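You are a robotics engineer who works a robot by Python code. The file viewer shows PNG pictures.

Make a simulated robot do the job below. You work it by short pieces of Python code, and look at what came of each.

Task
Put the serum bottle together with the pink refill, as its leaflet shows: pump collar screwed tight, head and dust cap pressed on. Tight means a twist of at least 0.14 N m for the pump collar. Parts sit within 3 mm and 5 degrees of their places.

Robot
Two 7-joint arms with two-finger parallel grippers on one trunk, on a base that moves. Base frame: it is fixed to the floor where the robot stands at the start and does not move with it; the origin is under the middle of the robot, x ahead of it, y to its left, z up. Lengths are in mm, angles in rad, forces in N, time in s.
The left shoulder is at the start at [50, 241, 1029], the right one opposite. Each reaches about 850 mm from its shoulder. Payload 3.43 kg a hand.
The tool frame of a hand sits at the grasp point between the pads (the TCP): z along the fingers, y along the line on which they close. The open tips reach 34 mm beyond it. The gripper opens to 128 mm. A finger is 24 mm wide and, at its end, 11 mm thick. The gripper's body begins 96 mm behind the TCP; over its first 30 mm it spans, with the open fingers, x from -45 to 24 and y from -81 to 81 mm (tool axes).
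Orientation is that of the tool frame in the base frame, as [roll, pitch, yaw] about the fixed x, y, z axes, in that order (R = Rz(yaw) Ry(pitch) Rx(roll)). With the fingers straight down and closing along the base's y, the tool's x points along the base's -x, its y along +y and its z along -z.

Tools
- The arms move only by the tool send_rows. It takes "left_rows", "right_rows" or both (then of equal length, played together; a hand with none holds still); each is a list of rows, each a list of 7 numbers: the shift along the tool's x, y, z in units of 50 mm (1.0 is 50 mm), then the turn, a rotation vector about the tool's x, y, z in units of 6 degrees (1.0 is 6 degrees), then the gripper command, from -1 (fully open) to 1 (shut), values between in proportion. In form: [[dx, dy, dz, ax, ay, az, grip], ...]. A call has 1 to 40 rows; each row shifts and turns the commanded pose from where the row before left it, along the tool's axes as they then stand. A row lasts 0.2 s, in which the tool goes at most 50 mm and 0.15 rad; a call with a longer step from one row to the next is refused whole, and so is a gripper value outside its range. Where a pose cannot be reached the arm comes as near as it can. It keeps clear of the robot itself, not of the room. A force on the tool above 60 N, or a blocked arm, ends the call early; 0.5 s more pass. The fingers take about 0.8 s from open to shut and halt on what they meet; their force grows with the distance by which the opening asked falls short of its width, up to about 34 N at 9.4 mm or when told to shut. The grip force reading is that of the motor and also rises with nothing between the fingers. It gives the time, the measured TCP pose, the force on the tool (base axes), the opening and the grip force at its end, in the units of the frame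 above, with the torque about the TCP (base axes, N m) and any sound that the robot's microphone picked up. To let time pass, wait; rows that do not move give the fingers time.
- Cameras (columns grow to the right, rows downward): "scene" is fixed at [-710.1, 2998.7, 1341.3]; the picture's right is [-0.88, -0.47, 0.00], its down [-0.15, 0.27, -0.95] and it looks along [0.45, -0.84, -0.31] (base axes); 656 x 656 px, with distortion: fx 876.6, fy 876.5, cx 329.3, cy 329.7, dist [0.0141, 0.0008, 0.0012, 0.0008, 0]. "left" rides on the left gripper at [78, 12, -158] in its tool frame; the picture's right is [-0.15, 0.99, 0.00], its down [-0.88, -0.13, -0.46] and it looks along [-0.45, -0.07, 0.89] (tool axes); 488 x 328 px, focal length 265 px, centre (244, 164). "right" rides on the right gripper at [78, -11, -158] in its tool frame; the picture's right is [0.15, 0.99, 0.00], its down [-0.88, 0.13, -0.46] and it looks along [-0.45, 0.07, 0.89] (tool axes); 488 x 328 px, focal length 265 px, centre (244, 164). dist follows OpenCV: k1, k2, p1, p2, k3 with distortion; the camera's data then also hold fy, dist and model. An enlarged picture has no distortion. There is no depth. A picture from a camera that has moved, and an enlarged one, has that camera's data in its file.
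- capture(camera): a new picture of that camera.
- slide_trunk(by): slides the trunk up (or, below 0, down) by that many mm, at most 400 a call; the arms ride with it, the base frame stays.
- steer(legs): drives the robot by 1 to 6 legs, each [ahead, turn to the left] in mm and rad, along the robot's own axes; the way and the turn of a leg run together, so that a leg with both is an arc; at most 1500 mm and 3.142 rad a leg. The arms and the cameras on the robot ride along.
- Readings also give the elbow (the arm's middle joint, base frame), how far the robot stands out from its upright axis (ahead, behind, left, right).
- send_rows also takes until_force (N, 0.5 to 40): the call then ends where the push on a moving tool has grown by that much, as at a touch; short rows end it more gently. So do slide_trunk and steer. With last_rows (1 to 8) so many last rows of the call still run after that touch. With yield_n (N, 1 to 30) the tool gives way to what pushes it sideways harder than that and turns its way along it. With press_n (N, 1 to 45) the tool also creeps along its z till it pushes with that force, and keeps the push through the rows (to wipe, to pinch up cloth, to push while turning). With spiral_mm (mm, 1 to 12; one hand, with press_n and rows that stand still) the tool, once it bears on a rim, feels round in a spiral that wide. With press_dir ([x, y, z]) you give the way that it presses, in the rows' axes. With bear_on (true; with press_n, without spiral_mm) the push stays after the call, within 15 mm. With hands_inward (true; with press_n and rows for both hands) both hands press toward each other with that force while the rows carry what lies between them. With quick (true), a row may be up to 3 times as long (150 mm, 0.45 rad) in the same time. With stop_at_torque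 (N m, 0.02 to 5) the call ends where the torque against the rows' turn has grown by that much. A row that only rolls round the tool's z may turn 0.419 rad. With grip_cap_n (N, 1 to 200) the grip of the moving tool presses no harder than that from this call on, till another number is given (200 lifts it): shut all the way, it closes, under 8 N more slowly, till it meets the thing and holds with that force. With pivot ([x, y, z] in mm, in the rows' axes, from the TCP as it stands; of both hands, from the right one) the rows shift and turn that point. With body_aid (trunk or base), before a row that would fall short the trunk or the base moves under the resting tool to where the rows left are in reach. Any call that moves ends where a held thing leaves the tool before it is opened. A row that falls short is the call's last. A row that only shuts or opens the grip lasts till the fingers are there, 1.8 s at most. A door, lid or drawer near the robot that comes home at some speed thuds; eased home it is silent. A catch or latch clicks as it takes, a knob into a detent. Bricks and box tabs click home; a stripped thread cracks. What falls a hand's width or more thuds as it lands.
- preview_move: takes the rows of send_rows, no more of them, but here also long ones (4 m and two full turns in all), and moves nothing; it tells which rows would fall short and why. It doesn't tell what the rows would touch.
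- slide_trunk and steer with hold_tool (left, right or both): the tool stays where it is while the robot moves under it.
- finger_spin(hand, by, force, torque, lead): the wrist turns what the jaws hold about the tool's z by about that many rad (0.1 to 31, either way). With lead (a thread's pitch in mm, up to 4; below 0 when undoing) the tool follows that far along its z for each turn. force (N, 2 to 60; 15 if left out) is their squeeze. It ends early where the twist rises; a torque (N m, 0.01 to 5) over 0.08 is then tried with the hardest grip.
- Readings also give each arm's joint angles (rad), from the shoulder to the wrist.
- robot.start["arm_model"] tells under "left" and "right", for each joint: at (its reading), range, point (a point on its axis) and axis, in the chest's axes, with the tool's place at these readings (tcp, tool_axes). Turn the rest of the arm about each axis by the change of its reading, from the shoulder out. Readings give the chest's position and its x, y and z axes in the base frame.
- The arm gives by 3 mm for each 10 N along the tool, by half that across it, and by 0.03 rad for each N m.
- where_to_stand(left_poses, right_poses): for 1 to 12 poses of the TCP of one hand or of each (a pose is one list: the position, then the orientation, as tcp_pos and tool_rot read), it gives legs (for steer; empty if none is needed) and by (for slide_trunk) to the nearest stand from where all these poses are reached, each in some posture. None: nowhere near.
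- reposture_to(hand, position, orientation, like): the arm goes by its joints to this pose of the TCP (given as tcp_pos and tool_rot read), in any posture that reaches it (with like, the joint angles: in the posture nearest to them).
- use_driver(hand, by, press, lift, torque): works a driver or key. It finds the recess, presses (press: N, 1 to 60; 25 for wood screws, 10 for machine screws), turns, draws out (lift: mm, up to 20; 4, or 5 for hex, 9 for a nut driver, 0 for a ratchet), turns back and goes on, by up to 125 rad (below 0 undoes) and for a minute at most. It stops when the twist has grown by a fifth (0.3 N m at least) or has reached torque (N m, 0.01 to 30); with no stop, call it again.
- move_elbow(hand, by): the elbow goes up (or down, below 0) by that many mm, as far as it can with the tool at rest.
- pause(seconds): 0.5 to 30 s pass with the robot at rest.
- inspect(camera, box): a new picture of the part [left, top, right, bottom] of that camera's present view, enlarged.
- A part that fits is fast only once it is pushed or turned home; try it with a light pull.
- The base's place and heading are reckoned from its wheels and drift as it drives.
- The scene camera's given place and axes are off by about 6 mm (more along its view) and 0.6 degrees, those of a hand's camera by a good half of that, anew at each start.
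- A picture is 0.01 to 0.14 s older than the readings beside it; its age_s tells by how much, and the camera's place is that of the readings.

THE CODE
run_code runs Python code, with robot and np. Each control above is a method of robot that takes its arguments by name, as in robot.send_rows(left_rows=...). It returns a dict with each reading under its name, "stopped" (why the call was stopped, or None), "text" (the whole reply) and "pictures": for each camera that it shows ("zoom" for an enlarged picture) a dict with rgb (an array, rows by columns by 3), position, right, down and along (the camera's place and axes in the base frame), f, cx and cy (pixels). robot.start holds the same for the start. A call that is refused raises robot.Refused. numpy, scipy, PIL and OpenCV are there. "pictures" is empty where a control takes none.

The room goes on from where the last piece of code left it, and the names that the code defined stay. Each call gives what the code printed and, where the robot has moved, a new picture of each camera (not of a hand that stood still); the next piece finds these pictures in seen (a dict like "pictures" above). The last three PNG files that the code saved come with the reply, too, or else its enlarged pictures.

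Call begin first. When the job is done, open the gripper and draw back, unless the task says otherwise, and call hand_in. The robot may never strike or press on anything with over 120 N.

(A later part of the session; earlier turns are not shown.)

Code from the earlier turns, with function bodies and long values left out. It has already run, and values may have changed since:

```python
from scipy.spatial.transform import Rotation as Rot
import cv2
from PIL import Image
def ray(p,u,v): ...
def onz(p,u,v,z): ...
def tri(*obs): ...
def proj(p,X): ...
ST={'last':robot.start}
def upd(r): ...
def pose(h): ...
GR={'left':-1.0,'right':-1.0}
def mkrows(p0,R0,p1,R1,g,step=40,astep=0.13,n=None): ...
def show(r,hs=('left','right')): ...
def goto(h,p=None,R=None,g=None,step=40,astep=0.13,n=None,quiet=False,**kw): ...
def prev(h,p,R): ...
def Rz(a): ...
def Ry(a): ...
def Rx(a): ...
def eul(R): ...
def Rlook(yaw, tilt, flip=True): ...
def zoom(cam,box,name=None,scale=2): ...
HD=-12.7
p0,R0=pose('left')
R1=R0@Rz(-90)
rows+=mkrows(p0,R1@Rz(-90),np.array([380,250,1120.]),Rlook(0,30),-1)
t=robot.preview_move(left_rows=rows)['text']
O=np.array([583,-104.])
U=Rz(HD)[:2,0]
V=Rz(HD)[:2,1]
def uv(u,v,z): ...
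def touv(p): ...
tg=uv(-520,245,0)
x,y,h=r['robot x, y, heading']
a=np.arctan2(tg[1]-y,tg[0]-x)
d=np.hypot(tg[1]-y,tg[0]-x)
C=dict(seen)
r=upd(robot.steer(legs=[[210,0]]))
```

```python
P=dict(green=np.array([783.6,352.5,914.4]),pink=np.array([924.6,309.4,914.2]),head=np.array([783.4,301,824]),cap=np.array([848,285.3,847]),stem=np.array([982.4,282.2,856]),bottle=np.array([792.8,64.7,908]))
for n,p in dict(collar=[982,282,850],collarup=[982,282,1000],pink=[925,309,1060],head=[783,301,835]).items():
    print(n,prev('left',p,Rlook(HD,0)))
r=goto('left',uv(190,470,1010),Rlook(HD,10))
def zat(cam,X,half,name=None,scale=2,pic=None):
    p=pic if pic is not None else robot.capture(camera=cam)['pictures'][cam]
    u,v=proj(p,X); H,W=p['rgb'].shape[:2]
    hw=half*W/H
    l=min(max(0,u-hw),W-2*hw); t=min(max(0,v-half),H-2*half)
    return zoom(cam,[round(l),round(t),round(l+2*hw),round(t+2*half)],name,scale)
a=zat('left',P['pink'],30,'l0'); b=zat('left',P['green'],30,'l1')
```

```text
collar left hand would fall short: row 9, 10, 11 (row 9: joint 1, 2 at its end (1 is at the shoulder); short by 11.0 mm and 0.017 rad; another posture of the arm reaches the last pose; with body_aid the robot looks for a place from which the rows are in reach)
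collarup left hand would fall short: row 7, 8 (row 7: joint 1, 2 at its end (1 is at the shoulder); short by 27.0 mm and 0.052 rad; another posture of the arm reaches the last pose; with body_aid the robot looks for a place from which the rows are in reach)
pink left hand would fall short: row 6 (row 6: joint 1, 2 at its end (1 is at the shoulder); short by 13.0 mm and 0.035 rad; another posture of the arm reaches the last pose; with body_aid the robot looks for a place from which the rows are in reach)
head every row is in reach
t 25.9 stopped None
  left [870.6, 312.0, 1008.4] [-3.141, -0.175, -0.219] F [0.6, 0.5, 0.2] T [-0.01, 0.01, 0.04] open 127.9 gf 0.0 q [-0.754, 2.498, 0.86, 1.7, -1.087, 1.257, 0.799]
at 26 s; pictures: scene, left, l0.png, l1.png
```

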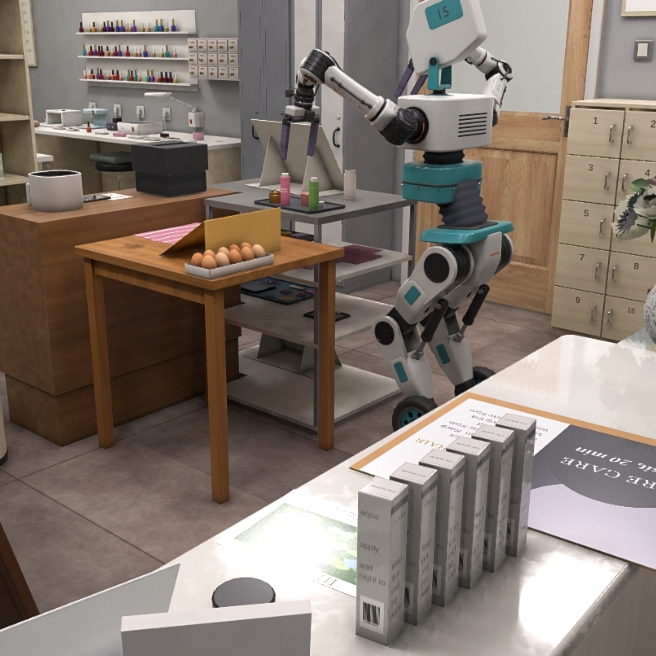

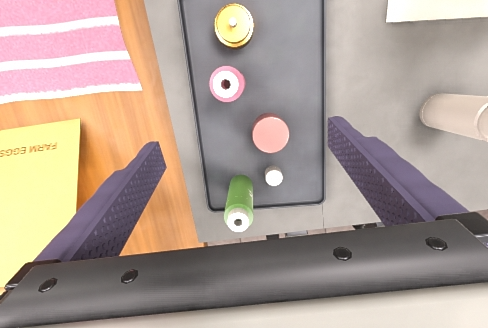

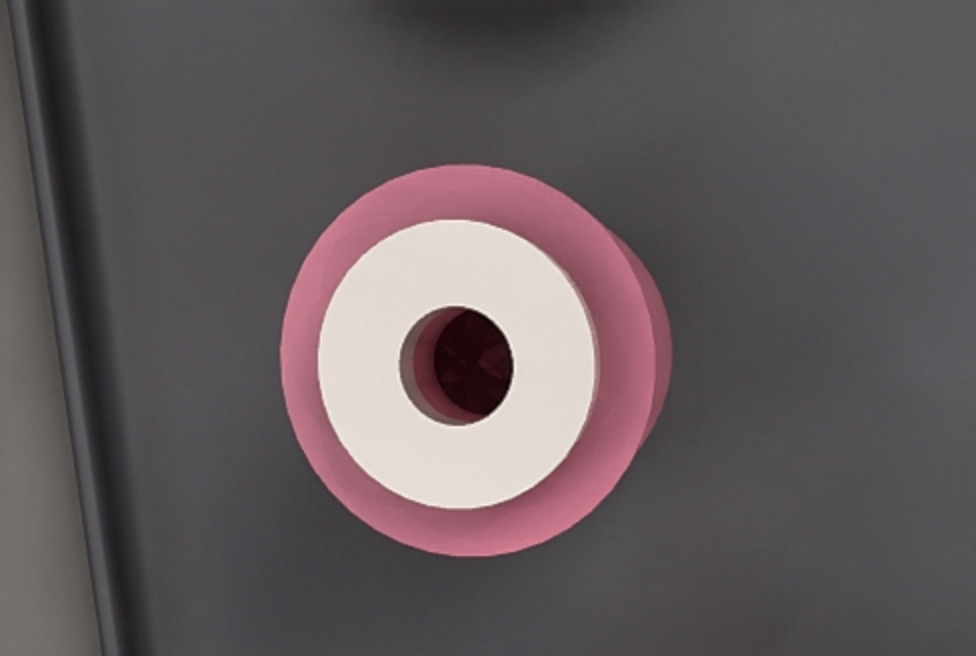

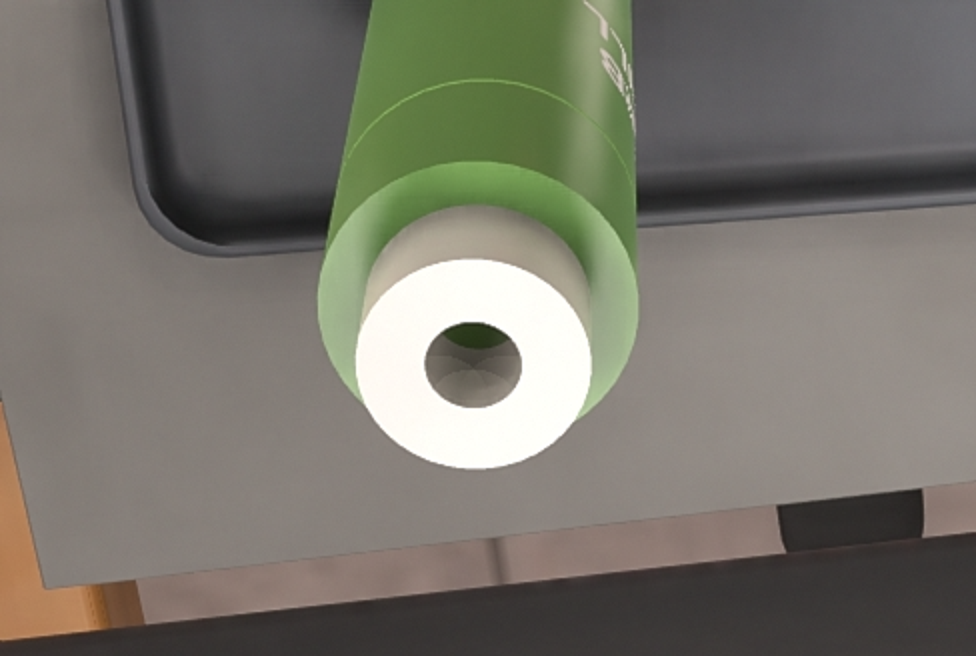

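```python
from scipy.optimize import least_squares
AM=robot.start['arm_model']
def fk(h,q,chest=None,all=False):
    m=AM[h]; r=ST['last']
    R=np.eye(3);t=np.zeros(3);pts=[]
    for i in range(7):
        a=np.array(m['axis'][i],float);a/=np.linalg.norm(a);p=np.array(m['point'][i])
        pts.append(R@p+t)
        Ri=Rot.from_rotvec(a*(q[i]-m['at'][i])).as_matrix()
        t=R@(p-Ri@p)+t;R=R@Ri
    C=np.array(r['chest axes']).T; c=np.array(r['chest position'] if chest is None else chest)
    pos=C@(R@np.array(m['tcp'])+t)+c; RR=C@R@np.array(m['tool_axes']).T
    if all: return pos,RR,[C@p+c for p in pts]
    return pos,RR
for h in('left','right'):
    p,R=fk(h,ST['last'][h+'_joint angles']);print(p,pose(h)[0],Rot.from_matrix(R.T@pose(h)[1]).as_rotvec())
def ik(h,p,R,q0,chest=None,w=0.02):
    rg=np.array(AM[h]['range']);mid=rg.mean(1);hf=(rg[:,1]-rg[:,0])/2
    def f(q):
        a,b=fk(h,q,chest); return np.r_[(a-p)/100,Rot.from_matrix(b.T@R).as_rotvec()*2,w*((q-mid)/hf)**3]
    s=least_squares(f,np.clip(q0,rg[:,0]+1e-3,rg[:,1]-1e-3),bounds=(rg[:,0],rg[:,1]))
    a,b,pts=fk(h,s.x,chest,True)
    return s.x,np.linalg.norm(a-p),np.min(np.minimum(s.x-rg[:,0],rg[:,1]-s.x)),pts
rng=np.random.default_rng(0)
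def iks(h,p,R,n=20,chest=None):
    rg=np.array(AM[h]['range']);out=[]
    for i in range(n):
        q,e,m,pts=ik(h,np.array(p,float),R,rng.uniform(rg[:,0],rg[:,1]),chest)
        if e<1.5 and not any(np.abs(q-o[0]).max()<0.15 for o in out): out.append((q,e,m,pts))
    for q,e,m,pts in sorted(out,key=lambda o:-o[2]): print('  ',q,'marg %.2f'%m,'elbow',touv(pts[3]))
for n,p in dict(collar=[982,282,850],pink=[925,309,1060],work=uv(110,250,930),workup=uv(110,250,1060)).items():
    print(n); iks('left',p,Rlook(HD,0))
for y in (50,70,90):
    print('right',y); iks('right',uv(110,250,860),Rlook(HD+y,70))
```

```text
[ 871.829  312.926 1009.706] [ 870.6  312.  1008.4] [-0.     0.     0.001]
[ 646.148 -120.968 1200.633] [ 645.7 -120.9 1201.1] [-0.001 -0.    -0.002]
collar
   [ 1.591  0.391 -1.716  0.893 -1.47   1.476  0.496] marg 0.53 elbow [  32.089  589.178 1112.291]
   [ 1.54   0.394 -1.594  0.892  1.571 -1.526 -2.643] marg 0.36 elbow [  31.655  590.048 1099.528]
   [ 1.268 -0.401  0.916  0.892  2.132  1.781 -0.336] marg 0.00 elbow [  19.778  382.77  1033.926]
   [ 1.791 -0.401  2.225  0.892  1.039  1.284 -0.343] marg 0.00 elbow [  24.966  382.817 1161.105]
pink
   [ 2.092  0.504 -1.896  1.117 -1.139  1.719  0.571] marg 0.29 elbow [ -15.631  622.554 1243.452]
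   [ 2.017  0.52  -1.748  1.116  1.897 -1.784 -2.544] marg 0.22 elbow [  -9.111  626.532 1226.228]
   [ 2.331 -0.401  2.431  1.116  0.745  1.514 -0.377] marg 0.00 elbow [ -41.386  380.266 1298.446]
   [ 2.33  -0.401  2.43   1.116 -2.396 -1.515  2.764] marg 0.00 elbow [ -41.248  380.281 1298.293]
work
   [ 1.898  0.218 -1.777  1.637 -1.258  1.424  1.362] marg 0.58 elbow [  29.831  537.415 1203.837]
   [ 1.828  0.229 -1.695  1.636  1.817 -1.492 -1.759] marg 0.51 elbow [  34.847  540.527 1184.681]
workup
   [ 2.178  0.184 -1.759  1.465 -0.972  1.579  1.226] marg 0.43 elbow [  -6.827  526.811 1282.141]
   [ 2.083  0.195 -1.633  1.464  2.067 -1.663 -1.865] marg 0.34 elbow [   6.948  530.025 1258.996]
right 50
   [-0.051  0.262 -0.436  2.269 -2.551  0.917 -0.313] marg 0.24 elbow [-259.547  -64.727  806.964]
   [-0.145  0.013 -0.288  2.269  0.619 -1.074  2.561] marg 0.24 elbow [-288.282    8.957  799.598]
   [ 0.96   0.853 -1.595  2.27  -0.156 -0.616 -1.901] marg 0.24 elbow [ -83.339 -213.176  983.219]
right 70
   [ 0.529  0.801 -0.943  2.083 -1.837  0.508 -0.438] marg 0.43 elbow [-137.664 -204.142  918.708]
   [ 1.4    0.87  -1.978  2.083  2.226  0.101  2.136] marg 0.43 elbow [ -53.082 -217.973 1064.88 ]
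   [ 0.106  0.292 -0.315  2.083  1.149 -1.114  2.411] marg 0.43 elbow [-211.872  -75.993  814.148]
right 90
   [ 0.74   0.753 -1.036  1.806 -1.128  0.781 -1.133] marg 0.71 elbow [ -94.426 -192.237  940.324]
   [ 0.525  0.613 -0.72   1.806  1.783 -0.993  2.102] marg 0.71 elbow [-118.635 -160.452  890.696]
   [ 1.757  0.623 -2.405  1.806 -2.492 -0.543  0.673] marg 0.16 elbow [  -4.589 -162.737 1142.699]
at 26 s; pictures: none, as the robot has not moved
```

```python
r=goto('left',uv(60,500,1160),Rlook(HD,15))
q,e,m,pts=ik('left',uv(60,500,1160),Rlook(HD,15),np.array([2.2,0.6,-1.8,1.6,-1.1,1.6,0.8]));print(q,e,m)
q0=np.array(ST['last']['left_joint angles'])
for s in np.linspace(0,1,9):
    a,b,pts=fk('left',q0+s*(q-q0),all=True);print(touv(a),touv(pts[3]),touv(pts[5]))
```

```text
t 27.6 stopped None
  left [753.6, 369.9, 1162.7] [3.141, -0.264, -0.222] F [0.4, -0.7, 0.2] T [0.02, 0.03, -0.01] open 127.9 gf 0.0 q [-0.276, 2.265, 0.965, 1.915, -0.923, 1.62, 0.859]
[ 2.457  0.967 -1.655  1.924 -1.08   1.846  1.011] 0.010594469340993128 0.16151795234431154
[  61.563  501.007 1161.466] [-193.24   717.084 1309.279] [   0.46   501.564 1389.415]
[  44.742  581.768 1175.915] [-256.629  750.499 1277.62 ] [ -31.916  591.787 1398.889]
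[  27.091  630.753 1165.148] [-290.827  776.238 1225.077] [ -58.876  666.783 1381.955]
[  23.973  642.79  1142.179] [-290.315  792.815 1169.598] [ -63.744  712.122 1350.005]
[  35.224  622.25  1124.079] [-259.498  799.372 1129.501] [ -44.086  720.061 1323.667]
[  50.326  581.453 1119.535] [-211.526  795.798 1118.21 ] [ -13.172  691.286 1318.526]
[  59.797  537.141 1126.523] [-164.44   782.717 1140.457] [   9.956  634.677 1335.557]
[  62.045  505.939 1139.852] [-135.981  761.35  1191.186] [  13.532  565.161 1363.085]
[  60.005  499.995 1159.993] [-138.804  733.273 1257.314] [  -1.042  500.15  1387.957]
at 28 s; pictures: scene, left
```

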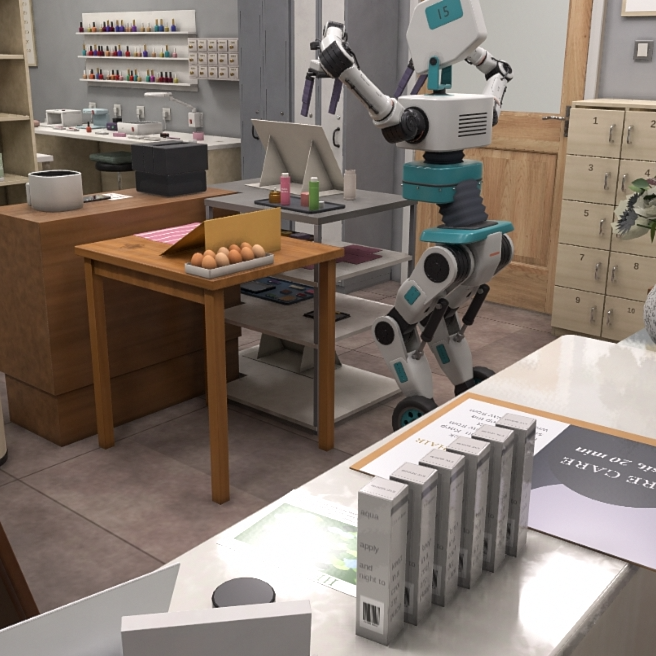

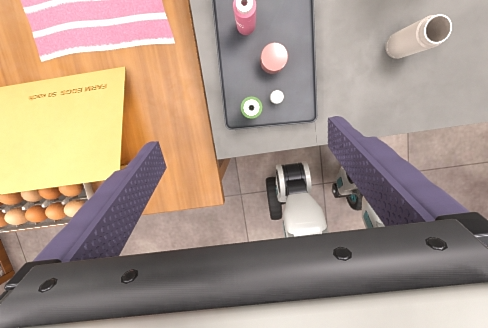

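```python
r=upd(robot.reposture_to(hand='left',position=[float(x) for x in uv(60,500,1160)],orientation=eul(Rlook(HD,15)),like=[float(x) for x in q])); show(r)
for n,p in dict(collar=[982,282,850],collarup=[982,282,1000],pink=[925,309,1060],head=[783,301,835],work=uv(110,250,930)).items():
    print(n,prev('left',p,Rlook(HD,0)))
```

```text
t 33.2 stopped None
  left [752.0, 370.5, 1159.2] [3.141, -0.259, -0.223] F [0.2, 0.3, -0.7] T [0.01, 0.01, 0.04] open 127.9 gf 0.1 q [2.454, 0.967, -1.653, 1.922, -1.08, 1.845, 1.011]
  right [645.7, -121.2, 1201.0] [3.138, -0.519, -0.051] F [0.3, -0.5, -0.5] T [0.01, -0.01, 0.02] open 127.9 gf 0.1 q [2.555, 1.052, -1.614, 1.991, -1.155, 1.738, 0.838]
collar every row is in reach
collarup every row is in reach
pink every row is in reach
head every row is in reach
work every row is in reach
at 33 s; pictures: scene
```

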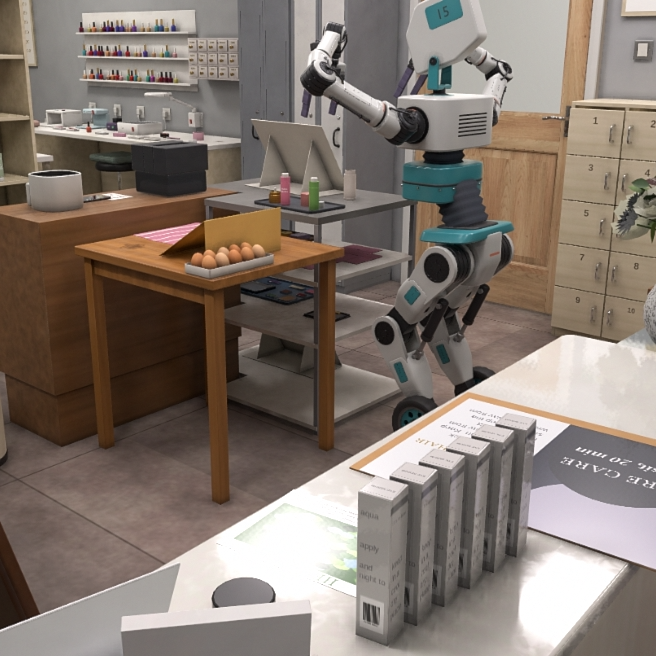

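```python
CAL={'left':[],'right':[]}
def grab(h,names,half=28):
    r=robot.capture(camera=h); upd(r); p=r['pictures'][h]; tp=pose(h); out={}
    for n in names:
        u,v=proj(p,P[n])
        if 12<u<476 and 12<v<235:
            out[n]=zat(h,P[n],half,None,1,p)
    CAL[h].append(dict(tp=tp,z=out,full=p)); return out
for (u,v,z,y,t) in [(190,480,1000,0,10),(243,478,965,0,0),(243,478,965,-90,0),(190,480,1000,-60,5),(170,480,1000,-140,0),(96,489,965,-90,0),(96,489,965,0,0),(150,480,1000,50,5),(170,440,1080,0,0)]:
    r=goto('left',uv(u,v,z),Rlook(HD+y,t)); robot.pause(seconds=0.5)
    o=grab('left',['pink','green']); print(list(o))
def sheet(ims,name,cols=4,s=0.6):
    ims=[cv2.resize(i,None,fx=s,fy=s,interpolation=cv2.INTER_AREA) for i in ims]
    H=max(i.shape[0] for i in ims);W=max(i.shape[1] for i in ims)
    rows=(len(ims)+cols-1)//cols; S_=np.zeros((rows*H,cols*W,3),np.uint8)
    for k,i in enumerate(ims): S_[k//cols*H:k//cols*H+i.shape[0],k%cols*W:k%cols*W+i.shape[1]]=i
    Image.fromarray(S_).save(name+'.png')
sheet([p['rgb'] for c in CAL['left'] for p in c['z'].values()],'s0')
```

```text
t 35.6 stopped None
  left [875.3, 322.4, 1001.4] [-3.139, -0.18, -0.222] F [0.1, 0.6, -0.4] T [-0.02, 0.01, 0.0] open 127.9 gf 0.1 q [2.054, 0.801, -1.829, 1.716, -1.37, 1.508, 0.88]
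['pink', 'green']
t 37.0 stopped None
  left [921.9, 309.0, 965.2] [3.14, 0.011, -0.222] F [-0.1, 0.7, -0.4] T [0.01, 0.01, 0.01] open 127.9 gf 0.1 q [1.906, 0.59, -1.841, 1.278, -1.276, 1.583, 0.651]
['pink']
t 41.0 stopped None
  left [926.3, 307.9, 965.7] [-3.133, 0.0, -1.791] F [0.0, 0.1, -0.2] T [-0.01, 0.04, -0.04] open 127.9 gf 0.1 q [1.848, 0.602, -1.737, 1.281, -1.354, 1.623, -0.901]
['pink', 'green']
t 42.9 stopped None
  left [873.5, 324.9, 999.6] [3.14, -0.088, -1.269] F [-0.5, 1.8, 0.1] T [0.01, 0.01, 0.0] open 127.9 gf 0.0 q [1.958, 0.787, -1.73, 1.573, -1.276, 1.602, -0.265]
['pink', 'green']
t 46.1 stopped None
  left [854.8, 326.2, 998.7] [3.141, 0.005, -2.668] F [-0.4, 0.3, 0.8] T [0.03, -0.02, -0.01] open 127.9 gf 0.1 q [1.915, 0.768, -1.656, 1.62, -1.321, 1.71, -1.587]
['pink', 'green']
t 48.5 stopped None
  left [784.9, 350.9, 966.9] [3.138, -0.004, -1.787] F [-0.1, 0.1, 0.1] T [-0.03, 0.0, 0.03] open 127.9 gf 0.0 q [1.946, 0.956, -1.724, 1.965, -1.309, 1.63, -0.565]
['pink', 'green']
t 52.0 stopped None
  left [784.8, 352.9, 964.6] [-3.14, -0.004, -0.223] F [0.2, -0.7, -0.1] T [0.04, 0.01, 0.05] open 127.9 gf 0.1 q [2.021, 0.951, -1.819, 1.977, -1.29, 1.583, 0.995]
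['green']
t 54.6 stopped None
  left [833.1, 331.0, 999.4] [-3.14, -0.087, 0.65] F [-0.3, 0.9, -0.6] T [0.01, 0.0, -0.02] open 127.9 gf 0.0 q [2.128, 0.773, -1.895, 1.763, -1.258, 1.599, 1.798]
['pink', 'green']
t 57.0 stopped None
  left [845.2, 287.6, 1081.1] [3.141, -0.002, -0.22] F [0.2, -0.9, -0.9] T [-0.02, -0.01, -0.02] open 127.9 gf 0.0 q [2.107, 0.604, -1.7, 1.45, -1.154, 1.798, 0.867]
['pink', 'green']
at 58 s; pictures: scene, left, s0.png
```

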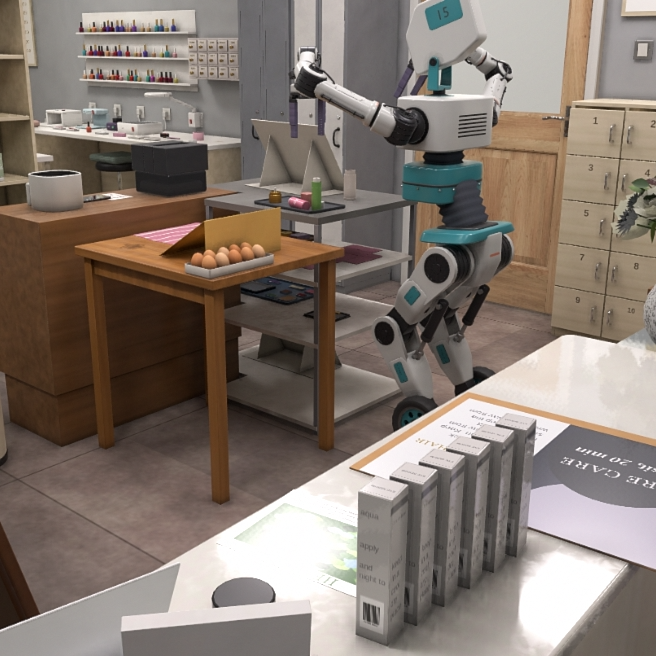

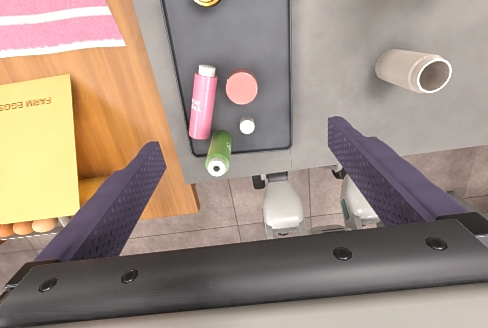

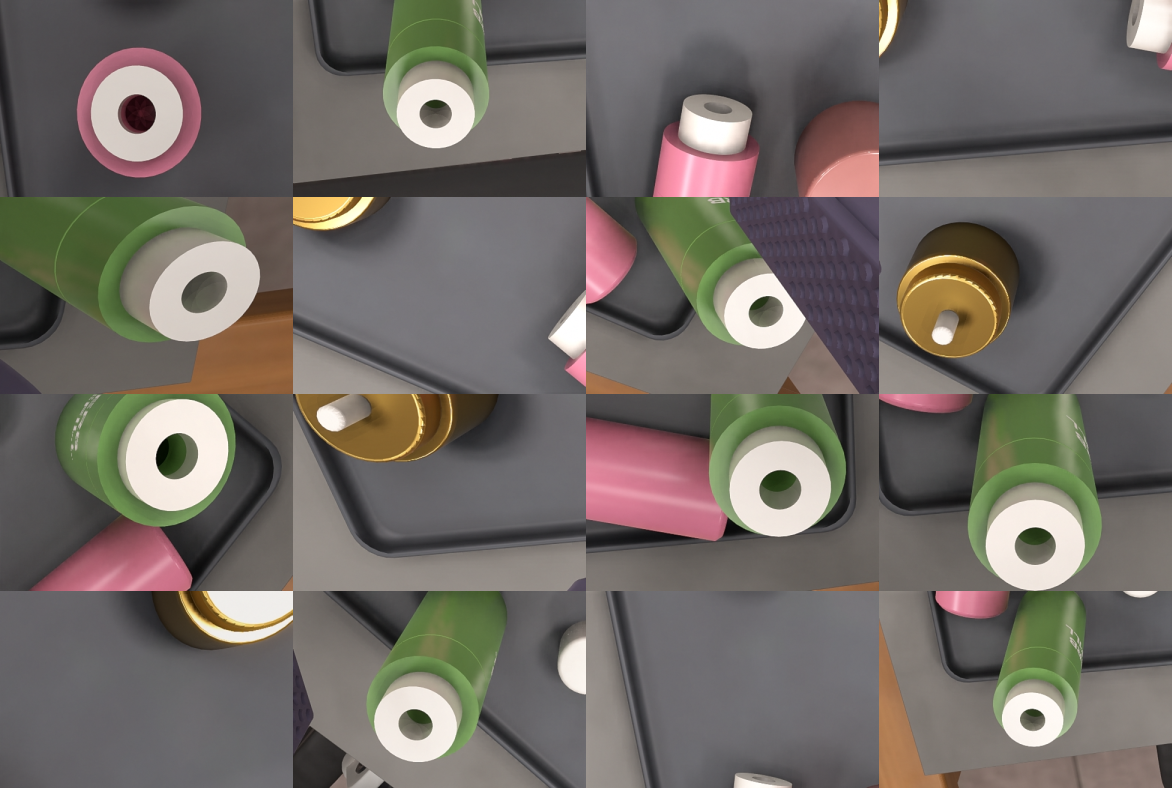

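```python
sheet([c['full']['rgb'] for c in CAL['left'][:4]],'s0',cols=2,s=1.2)
z=zoom('scene',[255,150,375,230],'s1',1)
z=zoom('left',[160,45,300,185],'s2',2)
print(ST['last']['text'])
for c in CAL['left'][:3]: print(touv(c['tp'][0]), c['full']['age_s'])
```

```text
clock: 57.0
left_tcp_pos: [845.2, 287.6, 1081.1]
left_tool_rot: [3.141, -0.002, -0.22]
left_force: [0.2, -0.9, -0.9]
left_torque: [-0.02, -0.01, -0.02]
left_opening: 127.9
left_grip_force: 0.0
left_joint angles: [2.107, 0.604, -1.7, 1.45, -1.154, 1.798, 0.867]
left_elbow: [694.8, 533.5, 1240.4]
right_tcp_pos: [645.8, -121.0, 1201.0]
right_tool_rot: [3.138, -0.519, -0.049]
right_force: [0.3, 0.2, -0.7]
right_torque: [-0.03, -0.02, 0.02]
right_opening: 127.9
right_grip_force: 0.0
right_joint angles: [2.559, 1.049, -1.613, 1.984, -1.152, 1.742, 0.834]
right_elbow: [365.1, -310.2, 1247.9]
left joints allow a turn about the tool's z of: [3.84, -2.269]
trunk travel left (down, up): [-280.0, 121.0]
robot x, y, heading: [333.6, 207.3, -0.222]
stands out: [583.0, 280.0, 467.0, 562.0]
chest position: [333.8, 205.9, 1107.2]
chest axes: [[0.9754, -0.2203, 0.0], [0.2203, 0.9754, 0.0], [0.0, 0.0, 1.0]]
[ 191.406  480.229 1001.4  ] 0.126
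[239.812 477.402 965.2  ] 0.101
[244.346 477.296 965.7  ] 0.102
at 58 s; pictures: s0.png, s1.png, s2.png
```

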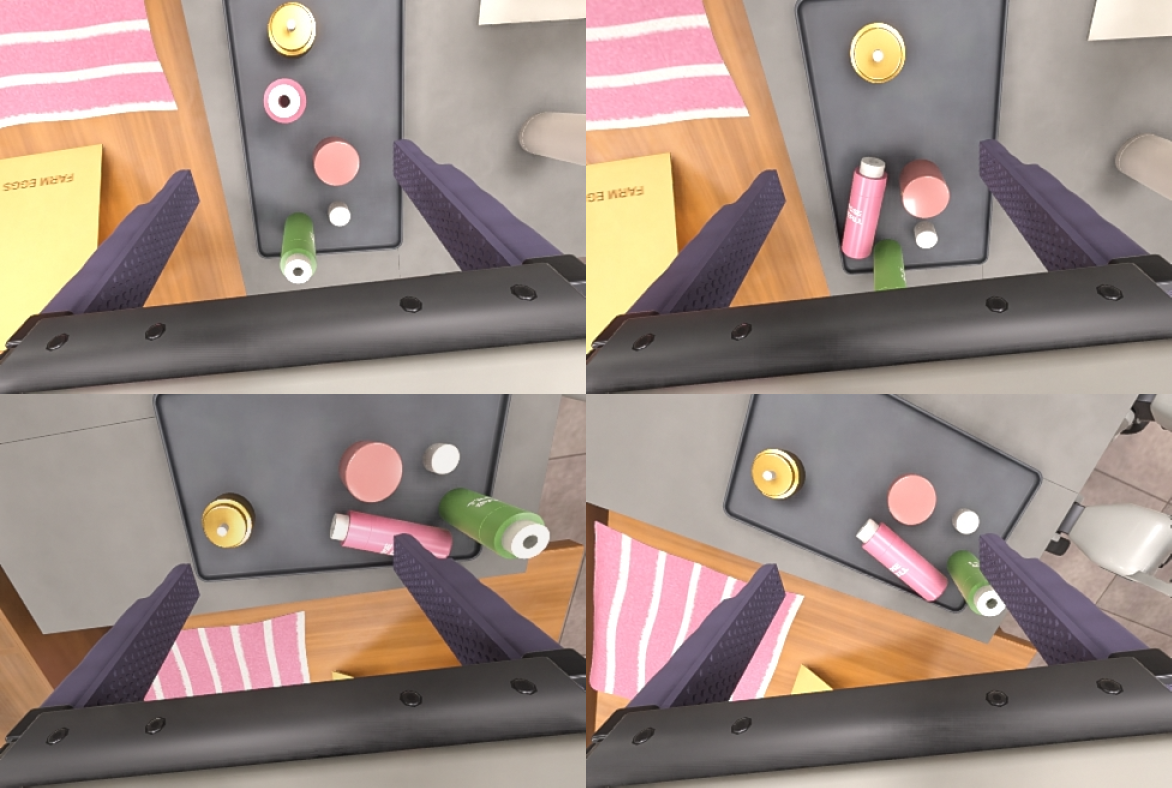

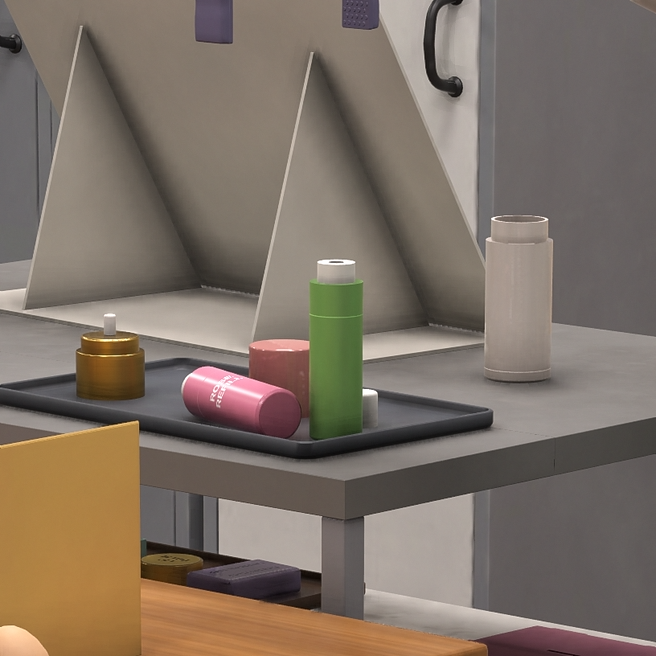

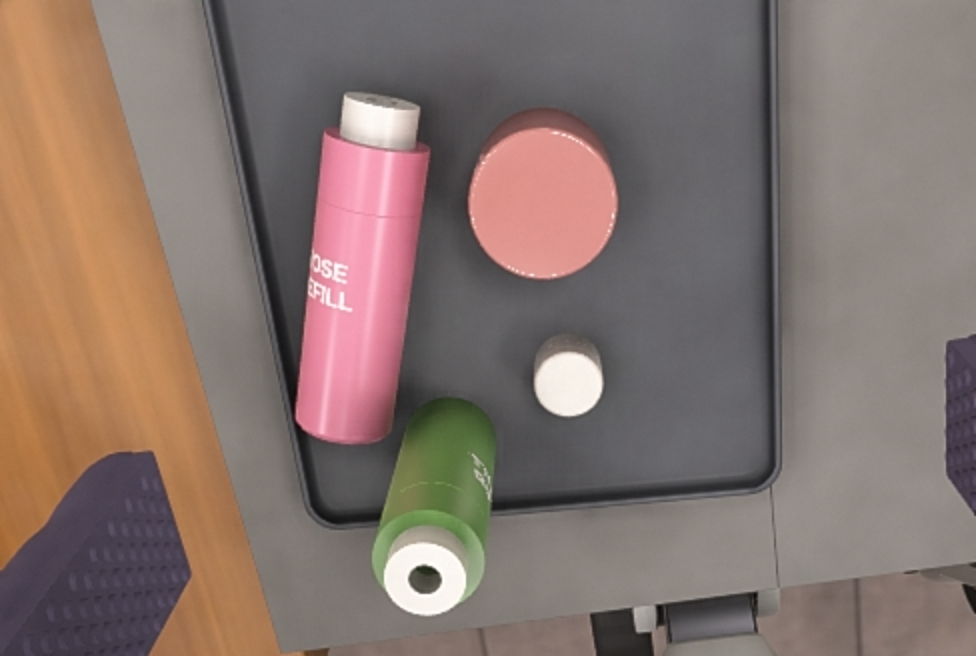

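```python
_upd0=upd
def upd(r):
    if 'left_tcp_pos' in r: ST['last']=r
    for l in r.get('text','').split('\n'):
        if any(w in l.lower() for w in ('sound','heard','click','thud','crack','microphone')): print('  >>',l)
    return r
def hole(p,X,dbg=None):
    im=p['rgb'].astype(float); g=im.min(2)
    best=None
    mx=np.percentile(g,97)
    m=(g>0.80*mx).astype(np.uint8)
    cs,hi=cv2.findContours(m,cv2.RETR_CCOMP,cv2.CHAIN_APPROX_NONE)
    for c,h in zip(cs,hi[0]):
        if h[3]>=0 and len(c)>40:
            e=cv2.fitEllipse(c); 
            if best is None or e[1][0]*e[1][1]>best[1][0]*best[1][1]: best=e
    if dbg is not None and best is not None:
        d=p['rgb'].copy(); cv2.ellipse(d,best,(255,0,0),1); dbg.append(d)
    return best
dbg=[];OBS={'left':[],'right':[]}
for c in CAL['left']:
    if 'green' in c['z']:
        p=c['z']['green']; e=hole(p,P['green'],dbg)
        if e: OBS['left'].append((c['tp'],p,np.array(e[0]),'green')); 
p=CAL['left'][0]['z']['pink']
sheet(dbg,'s0')
print(tri(*[(p,*x) for tp,p,x,n in OBS['left']]))
for tp,p,x,n in OBS['left']:
    print(tp[1].T@(p['position']-tp[0]), tp[1].T@p['along'], tp[1].T@p['right'])
```

```text
(array([773.021, 355.213, 916.368]), [6.5, 0.6, 0.2, 1.3, 0.7, 2.4, 2.4, 1.8])
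[  76.689   12.87  -159.074] [-0.452 -0.069  0.889] [-0.148  0.989  0.002]
[  78.246   12.174 -158.51 ] [-0.451 -0.065  0.89 ] [-0.146  0.989 -0.001]
[  80.083   11.652 -157.955] [-0.452 -0.068  0.889] [-0.148  0.989  0.   ]
[  78.109   11.435 -161.086] [-0.452 -0.067  0.889] [-0.142  0.99   0.002]
[  78.474   12.346 -158.744] [-0.45  -0.068  0.89 ] [-0.149  0.989  0.   ]
[  77.208   12.734 -159.713] [-0.453 -0.067  0.889] [-0.147  0.989  0.   ]
[  77.602   11.86  -158.676] [-0.451 -0.067  0.89 ] [-0.147  0.989 -0.   ]
[  77.856   13.701 -158.737] [-0.451 -0.068  0.89 ] [-0.146  0.989  0.002]
at 58 s; pictures: s0.png
```

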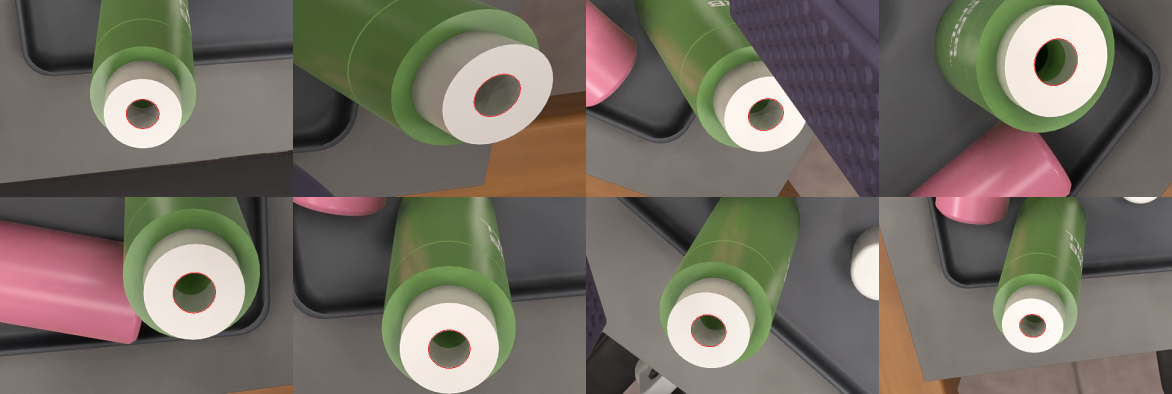

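```python
MOUNT={'left':(np.array([78,12,-158.]),np.array([-0.1471,0.9891,0]),np.array([-0.4515,-0.0672,0.8897])),
       'right':(np.array([78,-11.5,-158.]),np.array([0.1471,0.9891,0]),np.array([-0.4515,0.0672,0.8897]))}
def mountR(h):
    t,rt,al=MOUNT[h]; al=al/np.linalg.norm(al); rt=rt-al*(rt@al); rt/=np.linalg.norm(rt)
    return np.c_[rt,np.cross(al,rt),al]
COR={'left':np.zeros(6),'right':np.zeros(6)}
def fuse(h,tp,p):
    # tool pose: mean of the TCP reading and the one implied by the camera data
    Rc=np.c_[p['right'],p['down'],p['along']]; Rt2=Rot.from_matrix(Rc@mountR(h).T)
    Rt=Rot.concatenate([Rot.from_matrix(tp[1]),Rt2]).mean().as_matrix()
    t2=p['position']-Rt@MOUNT[h][0]
    return (tp[0]+t2)/2,Rt
def fix(h,tp,p,cor=None,fused=False):
    cor=COR[h] if cor is None else cor
    t,Rt=tp if fused else fuse(h,tp,p)
    Rc=Rt@Rot.from_rotvec(cor[3:]).as_matrix()@mountR(h)
    q=dict(p); q['position']=t+Rt@(MOUNT[h][0]+cor[:3]); q['right'],q['down'],q['along']=Rc.T; q['tp']=(t,Rt)
    return q
def calres(x,h,obs,names):
    out=[]
    for tp,p,uvp,n in obs:
        q=fix(h,tp,p,x[:6]); X=x[6+3*names.index(n):9+3*names.index(n)]
        d=(X-q['position'])@q['along']
        out+=list((proj(q,X)-uvp)*d/q['f']/0.6)
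    return np.r_[out,x[:3]/2.5,x[3:6]/0.005]
s=least_squares(calres,np.r_[np.zeros(6),P['green']],args=('left',OBS['left'][1:],['green']),x_scale=[1,1,1,.003,.003,.003,1,1,1])
print(s.x,s.fun*0.6); print(np.sqrt(np.diag(np.linalg.inv(s.jac.T@s.jac))))
COR['left']=s.x[:6]; P['green']=s.x[6:9]
zz=fix('left',pose('left'),z)
for n,(u,v,h) in dict(neck=(381,101,821),shoulder=(377,141,821),bot=(345,432,821),cap=(543,203,847),head=(568,382,825),green=(425,578,915)).items(): print(n,touv(onz(zz,u,v,h)))
print(touv(P['green']))
```

```text
[  0.819  -0.332   0.245  -0.002   0.002  -0.001 772.419 354.815 915.705] [-0.215  0.259  0.282  0.109 -0.387 -0.674 -0.087  0.64   0.177 -0.036  0.058 -0.377  0.146  0.033  0.196 -0.08   0.059 -0.182  0.23  -0.16 ]
[0.914 0.939 2.346 0.003 0.003 0.003 0.441 0.418 2.715]
neck [207.188 488.666 821.   ]
shoulder [195.423 492.453 821.   ]
bot [ 98.988 524.57  821.   ]
cap [173.321 441.448 847.   ]
head [107.423 442.642 825.   ]
green [ 84.159 489.431 915.   ]
[ 83.916 489.233 915.705]
at 58 s; pictures: none, as the robot has not moved
```

```python
def gcmd(w): return float(np.clip(1-2*w/128,-1,1))
def grip(h,g,n=1,**kw):
    GR[h]=g; r=upd(robot.send_rows(**{h+'_rows':[[0,0,0,0,0,0,float(g)]]*n},**kw)); return r
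def rel(h,d,n=None,step=40,**kw):
    p,R=pose(h); return goto(h,p+np.array(d,float),R,n=n,step=step,**kw)
r=goto('left',uv(100,320,980),Rlook(HD,0),g=gcmd(33))
r=goto('left',uv(100,320,855),Rlook(HD,0),step=25)
r=rel('left',[0,0,-26],step=1.5,until_force=3)
r=upd(robot.pause(seconds=0.6)); show(r,['left'])
Ztouch=pose('left')[0][2]
z=zoom('scene',[290,150,370,230],'s1',1)
r=rel('left',[0,0,30])
```

```text
t 59.0 stopped None
  left [751.4, 188.5, 979.2] [-3.139, 0.003, -0.224] F [-0.7, -0.1, 0.0] T [-0.01, -0.01, 0.0] open 33.1 gf 0.1 q [1.995, 0.445, -1.74, 1.784, -1.19, 1.517, 1.295]
t 60.4 stopped None
  left [750.7, 184.6, 853.2] [-3.141, 0.006, -0.225] F [0.2, 0.2, -0.2] T [-0.02, 0.01, 0.01] open 33.1 gf 0.0 q [1.806, 0.415, -1.901, 1.834, -1.412, 1.295, 1.358]
t 64.5 stopped stopped in row 18 (left hand): the force on the tool changed by as much as was asked; the commanded pose now lies on the row's line, as far along as the tool got
  left [751.5, 184.0, 834.6] [-3.141, 0.006, -0.225] F [-0.1, 0.5, -0.4] T [0.03, 0.02, -0.01] open 33.1 gf 0.1 q [1.77, 0.408, -1.925, 1.827, -1.452, 1.264, 1.365]
t 65.1 stopped None
  left [751.3, 184.1, 833.6] [-3.141, 0.006, -0.225] F [-0.7, -1.4, -0.4] T [0.02, -0.02, -0.02] open 33.1 gf 0.0 q [1.77, 0.407, -1.923, 1.829, -1.452, 1.264, 1.368]
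t 66.1 stopped None
  left [750.7, 183.2, 862.5] [-3.141, 0.006, -0.225] F [-0.7, -0.1, -0.2] T [0.03, 0.01, 0.0] open 33.1 gf 0.0 q [1.815, 0.419, -1.883, 1.836, -1.4, 1.312, 1.358]
at 66 s; pictures: scene, left, s1.png
```

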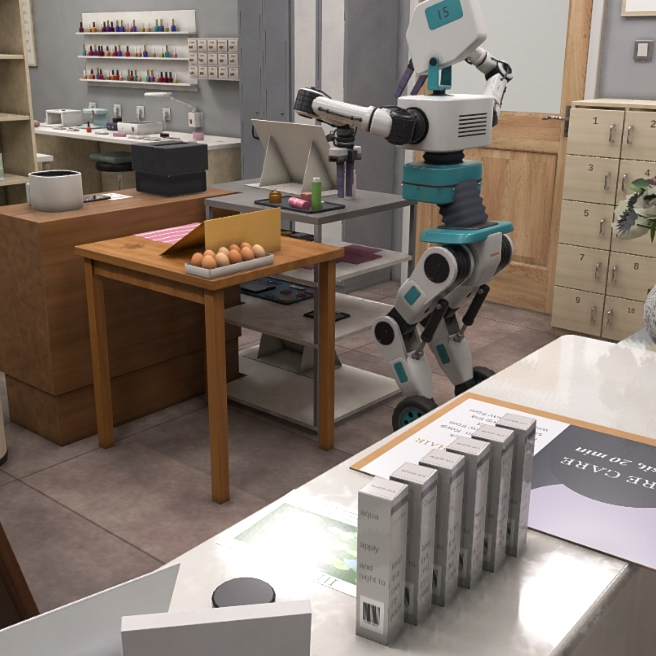

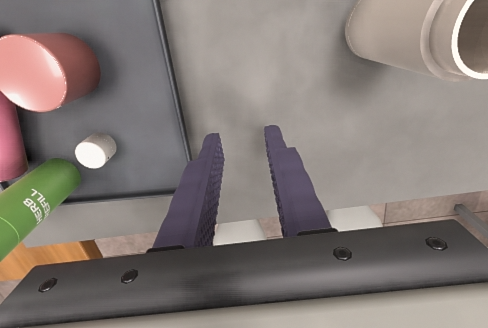

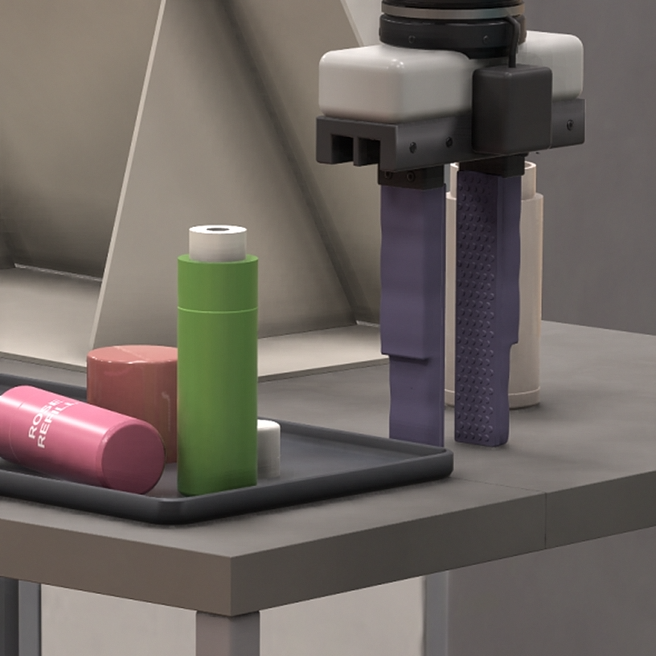

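```python
ZT=800.0
r=goto('left',uv(100,320,1000),Rlook(HD,0),g=gcmd(50))
Rg=Rlook(HD-18.4,-15)
axp=uv(166,502.4,820)
r=goto('left',axp-Rg[:,2]*140,Rg)
robot.pause(seconds=0.5)
def cap(h):
    r=upd(robot.capture(camera=h)); return fix(h,pose(h),r['pictures'][h])
def zz_(h,X,half,name=None,scale=2):
    p=cap(h); z=zat(h,X,half,name,scale,p)
    for k in('position','right','down','along','tp'): z[k]=p[k]
    return z
z=zz_('left',axp,70,'s0')
```

```text
t 67.5 stopped None
  left [749.9, 188.2, 1001.2] [3.139, -0.009, -0.216] F [-0.5, -0.6, 0.2] T [0.0, 0.01, 0.01] open 50.1 gf 0.1 q [2.023, 0.452, -1.702, 1.778, -1.169, 1.553, 1.304]
t 69.4 stopped None
  left [886.7, 330.5, 954.3] [3.139, 0.268, -0.546] F [0.1, 0.1, 0.0] T [0.0, -0.01, 0.03] open 50.1 gf 0.1 q [1.834, 0.538, -1.803, 1.189, -1.243, 1.826, 0.309]
at 70 s; pictures: scene, left, s0.png
```

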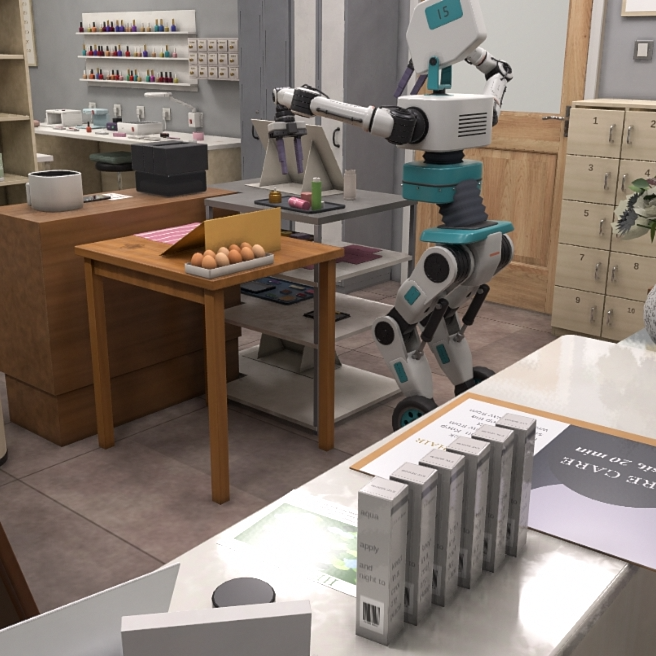

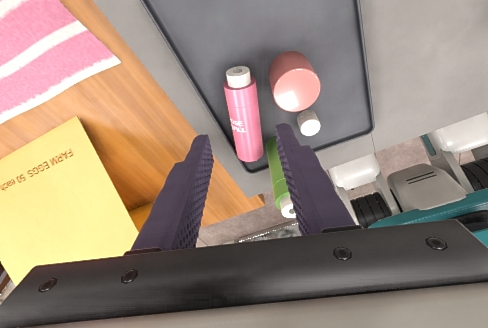

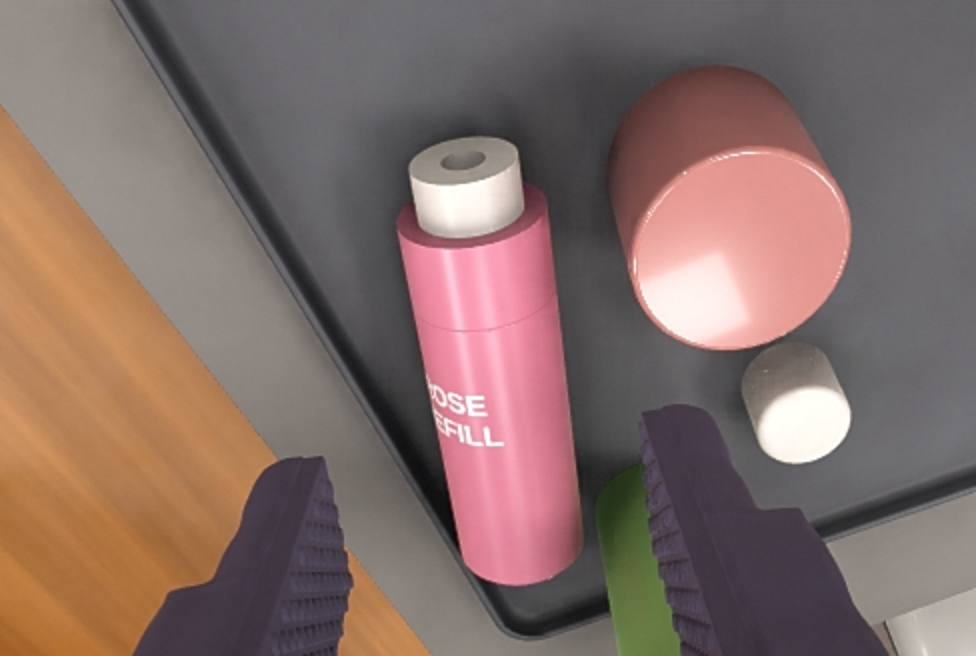

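```python
def plane(p,a,b):
    o,d1=ray(p,*a);_,d2=ray(p,*b);n=np.cross(d1,d2);return o,n/np.linalg.norm(n)
o,n1=plane(z,(397.5,232),(461,557)); _,n2=plane(z,(549,208),(583,537))
ax=np.cross(n1,n2);ax/=np.linalg.norm(ax);print('axis from silhouettes',ax,np.degrees(np.arctan2(ax[1],ax[0])))
nm=(n1+n2)/np.linalg.norm(n1+n2)
for zc in (818,820,822):
    top=onz(z,463,160,zc); m1=onz(z,473.3,220,zc); m2=onz(z,522,547,zc)
    print(zc,touv(top),touv(m1),touv(m2),'r',abs((m1-o)@n1),abs((m1-o)@n2),abs((m2-o)@n1),abs((m2-o)@n2),'yaw',np.degrees(np.arctan2(*(m1-m2)[1::-1]))-HD)
print('rim',[touv(onz(z,u,v,811)) for u,v in [(120,0),(290,290),(400,470)]])
print('cap',touv(onz(z,742,250,845)), np.linalg.norm(onz(z,633,262,845)-onz(z,851,235,845)))
```

```text
axis from silhouettes [-0.848  0.53  -0.018] 147.9884500997119
818 [205.299 489.151 818.   ] [191.732 493.58  818.   ] [ 98.435 526.212 818.   ] r 17.55977099280019 17.474619090119887 17.434027440896834 17.36346293817987 yaw -19.278193405959843
820 [206.068 488.804 820.   ] [192.602 493.2   820.   ] [ 99.999 525.589 820.   ] r 17.429105826750742 17.34458755349003 17.304297953455986 17.23425853289794 yaw -19.278193405959826
822 [206.837 488.457 822.   ] [193.472 492.82  822.   ] [101.563 524.967 822.   ] r 17.298440660701246 17.214556016860225 17.17456846601501 17.10505412761609 yaw -19.278193405959843
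rim [array([265.467, 537.395, 811.   ]), array([193.461, 542.597, 811.   ]), array([133.715, 545.797, 811.   ])]
cap [170.957 441.204 845.   ] 46.02703933641851
at 70 s; pictures: none, as the robot has not moved
```

```python
yawp=-19.3
top=uv(206.1,488.8,820.3); dirp=Rz(HD+yawp)[:,0]
Rg=Rlook(HD+yawp,-15)
axp=top-dirp*55
tip=axp+Rg[:,2]*10
tcp=tip-Rg[:,2]*34
print(touv(tip),touv(tcp))
Rs=Rlook(HD-10,75)
print(prev('left',uv(176,324,1000),Rs))
r=goto('left',tcp-Rg[:,2]*55,Rg,g=gcmd(46),step=20)
robot.pause(seconds=0.5)
z=zz_('left',axp,70,'s0')
print(Rg.T@(tcp-z['tp'][0]))
```

```text
[151.748 507.834 810.641] [160.054 504.925 843.482]
every row is in reach
t 71.2 stopped None
  left [861.6, 345.3, 897.7] [3.14, 0.264, -0.557] F [0.6, -1.2, 0.5] T [0.04, -0.01, -0.01] open 46.4 gf 0.2 q [1.763, 0.646, -1.827, 1.389, -1.295, 1.707, 0.38]
[-0.481 -0.724 55.827]
at 72 s; pictures: scene, left, s0.png
```

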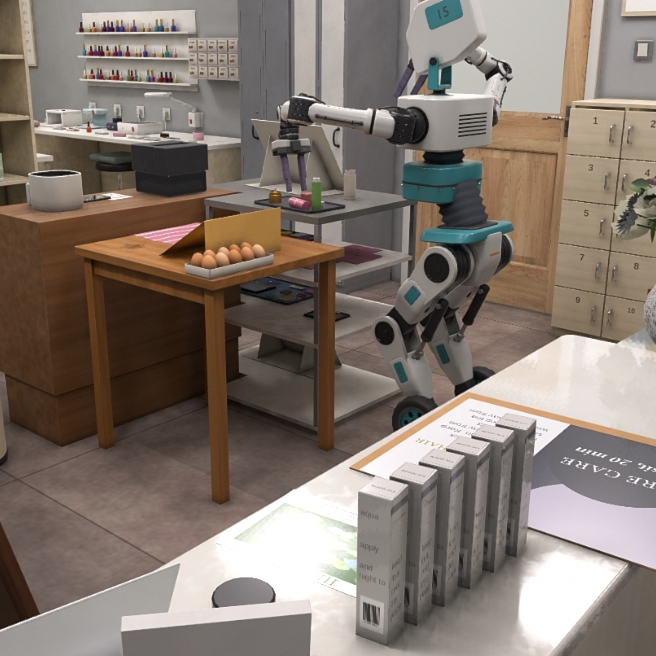

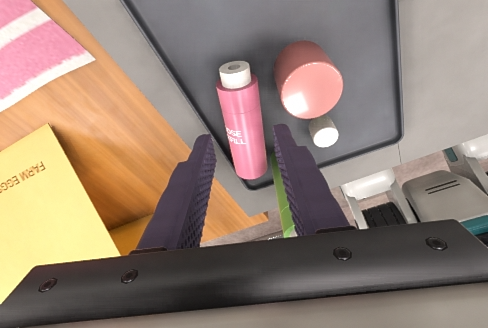

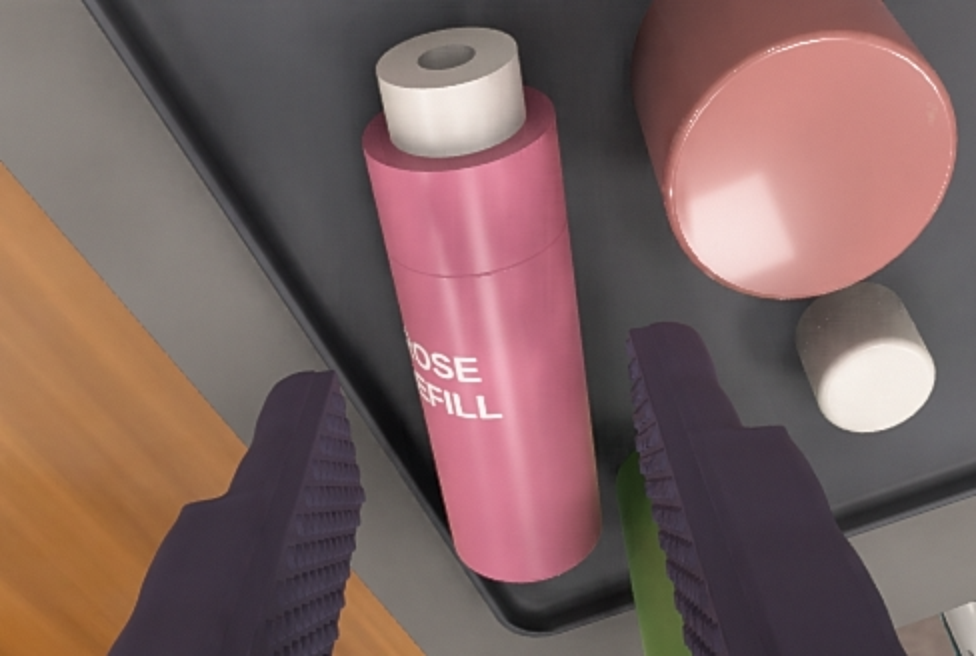

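```python
def tmove(h,d,rot=(0,0,0),n=None,step=10,g=None,quiet=False,**kw):
    # relative move in tool axes (mm, degrees)
    if g is not None: GR[h]=g
    rows=mkrows(np.zeros(3),np.eye(3),np.array(d,float),Rot.from_rotvec(np.radians(rot)).as_matrix(),GR[h],step,0.13,n)
    r=upd(robot.send_rows(**{h+'_rows':rows},**kw))
    if not quiet: show(r,(h,))
    return r
def wmove(h,d,**kw): return tmove(h,pose(h)[1].T@np.array(d,float),**kw)
print(touv(onz(z,447,57,820.3)))
r=tmove('left',[-0.4,-0.5,55.3],step=3,until_force=4)
z=zz_('left',axp,70,'s0')
if not r['stopped']:
    r=grip('left',1,grip_cap_n=18); r=upd(robot.pause(seconds=0.6)); show(r,['left'])
    z=zz_('left',axp,70,'s1')
```

```text
[205.979 487.805 820.3  ]
t 75.8 stopped None
  left [852.0, 354.4, 845.1] [3.14, 0.264, -0.557] F [-0.5, -0.1, 1.4] T [0.07, 0.0, -0.01] open 46.2 gf 0.1 q [1.682, 0.677, -1.876, 1.447, -1.347, 1.592, 0.398]
t 77.5 stopped None
  left [851.9, 352.3, 842.5] [-3.139, 0.263, -0.555] F [1.2, -0.2, -0.6] T [0.07, -0.02, -0.01] open 33.2 gf 16.4 q [1.682, 0.677, -1.878, 1.447, -1.349, 1.59, 0.4]
at 78 s; pictures: scene, left, s0.png, s1.png
```

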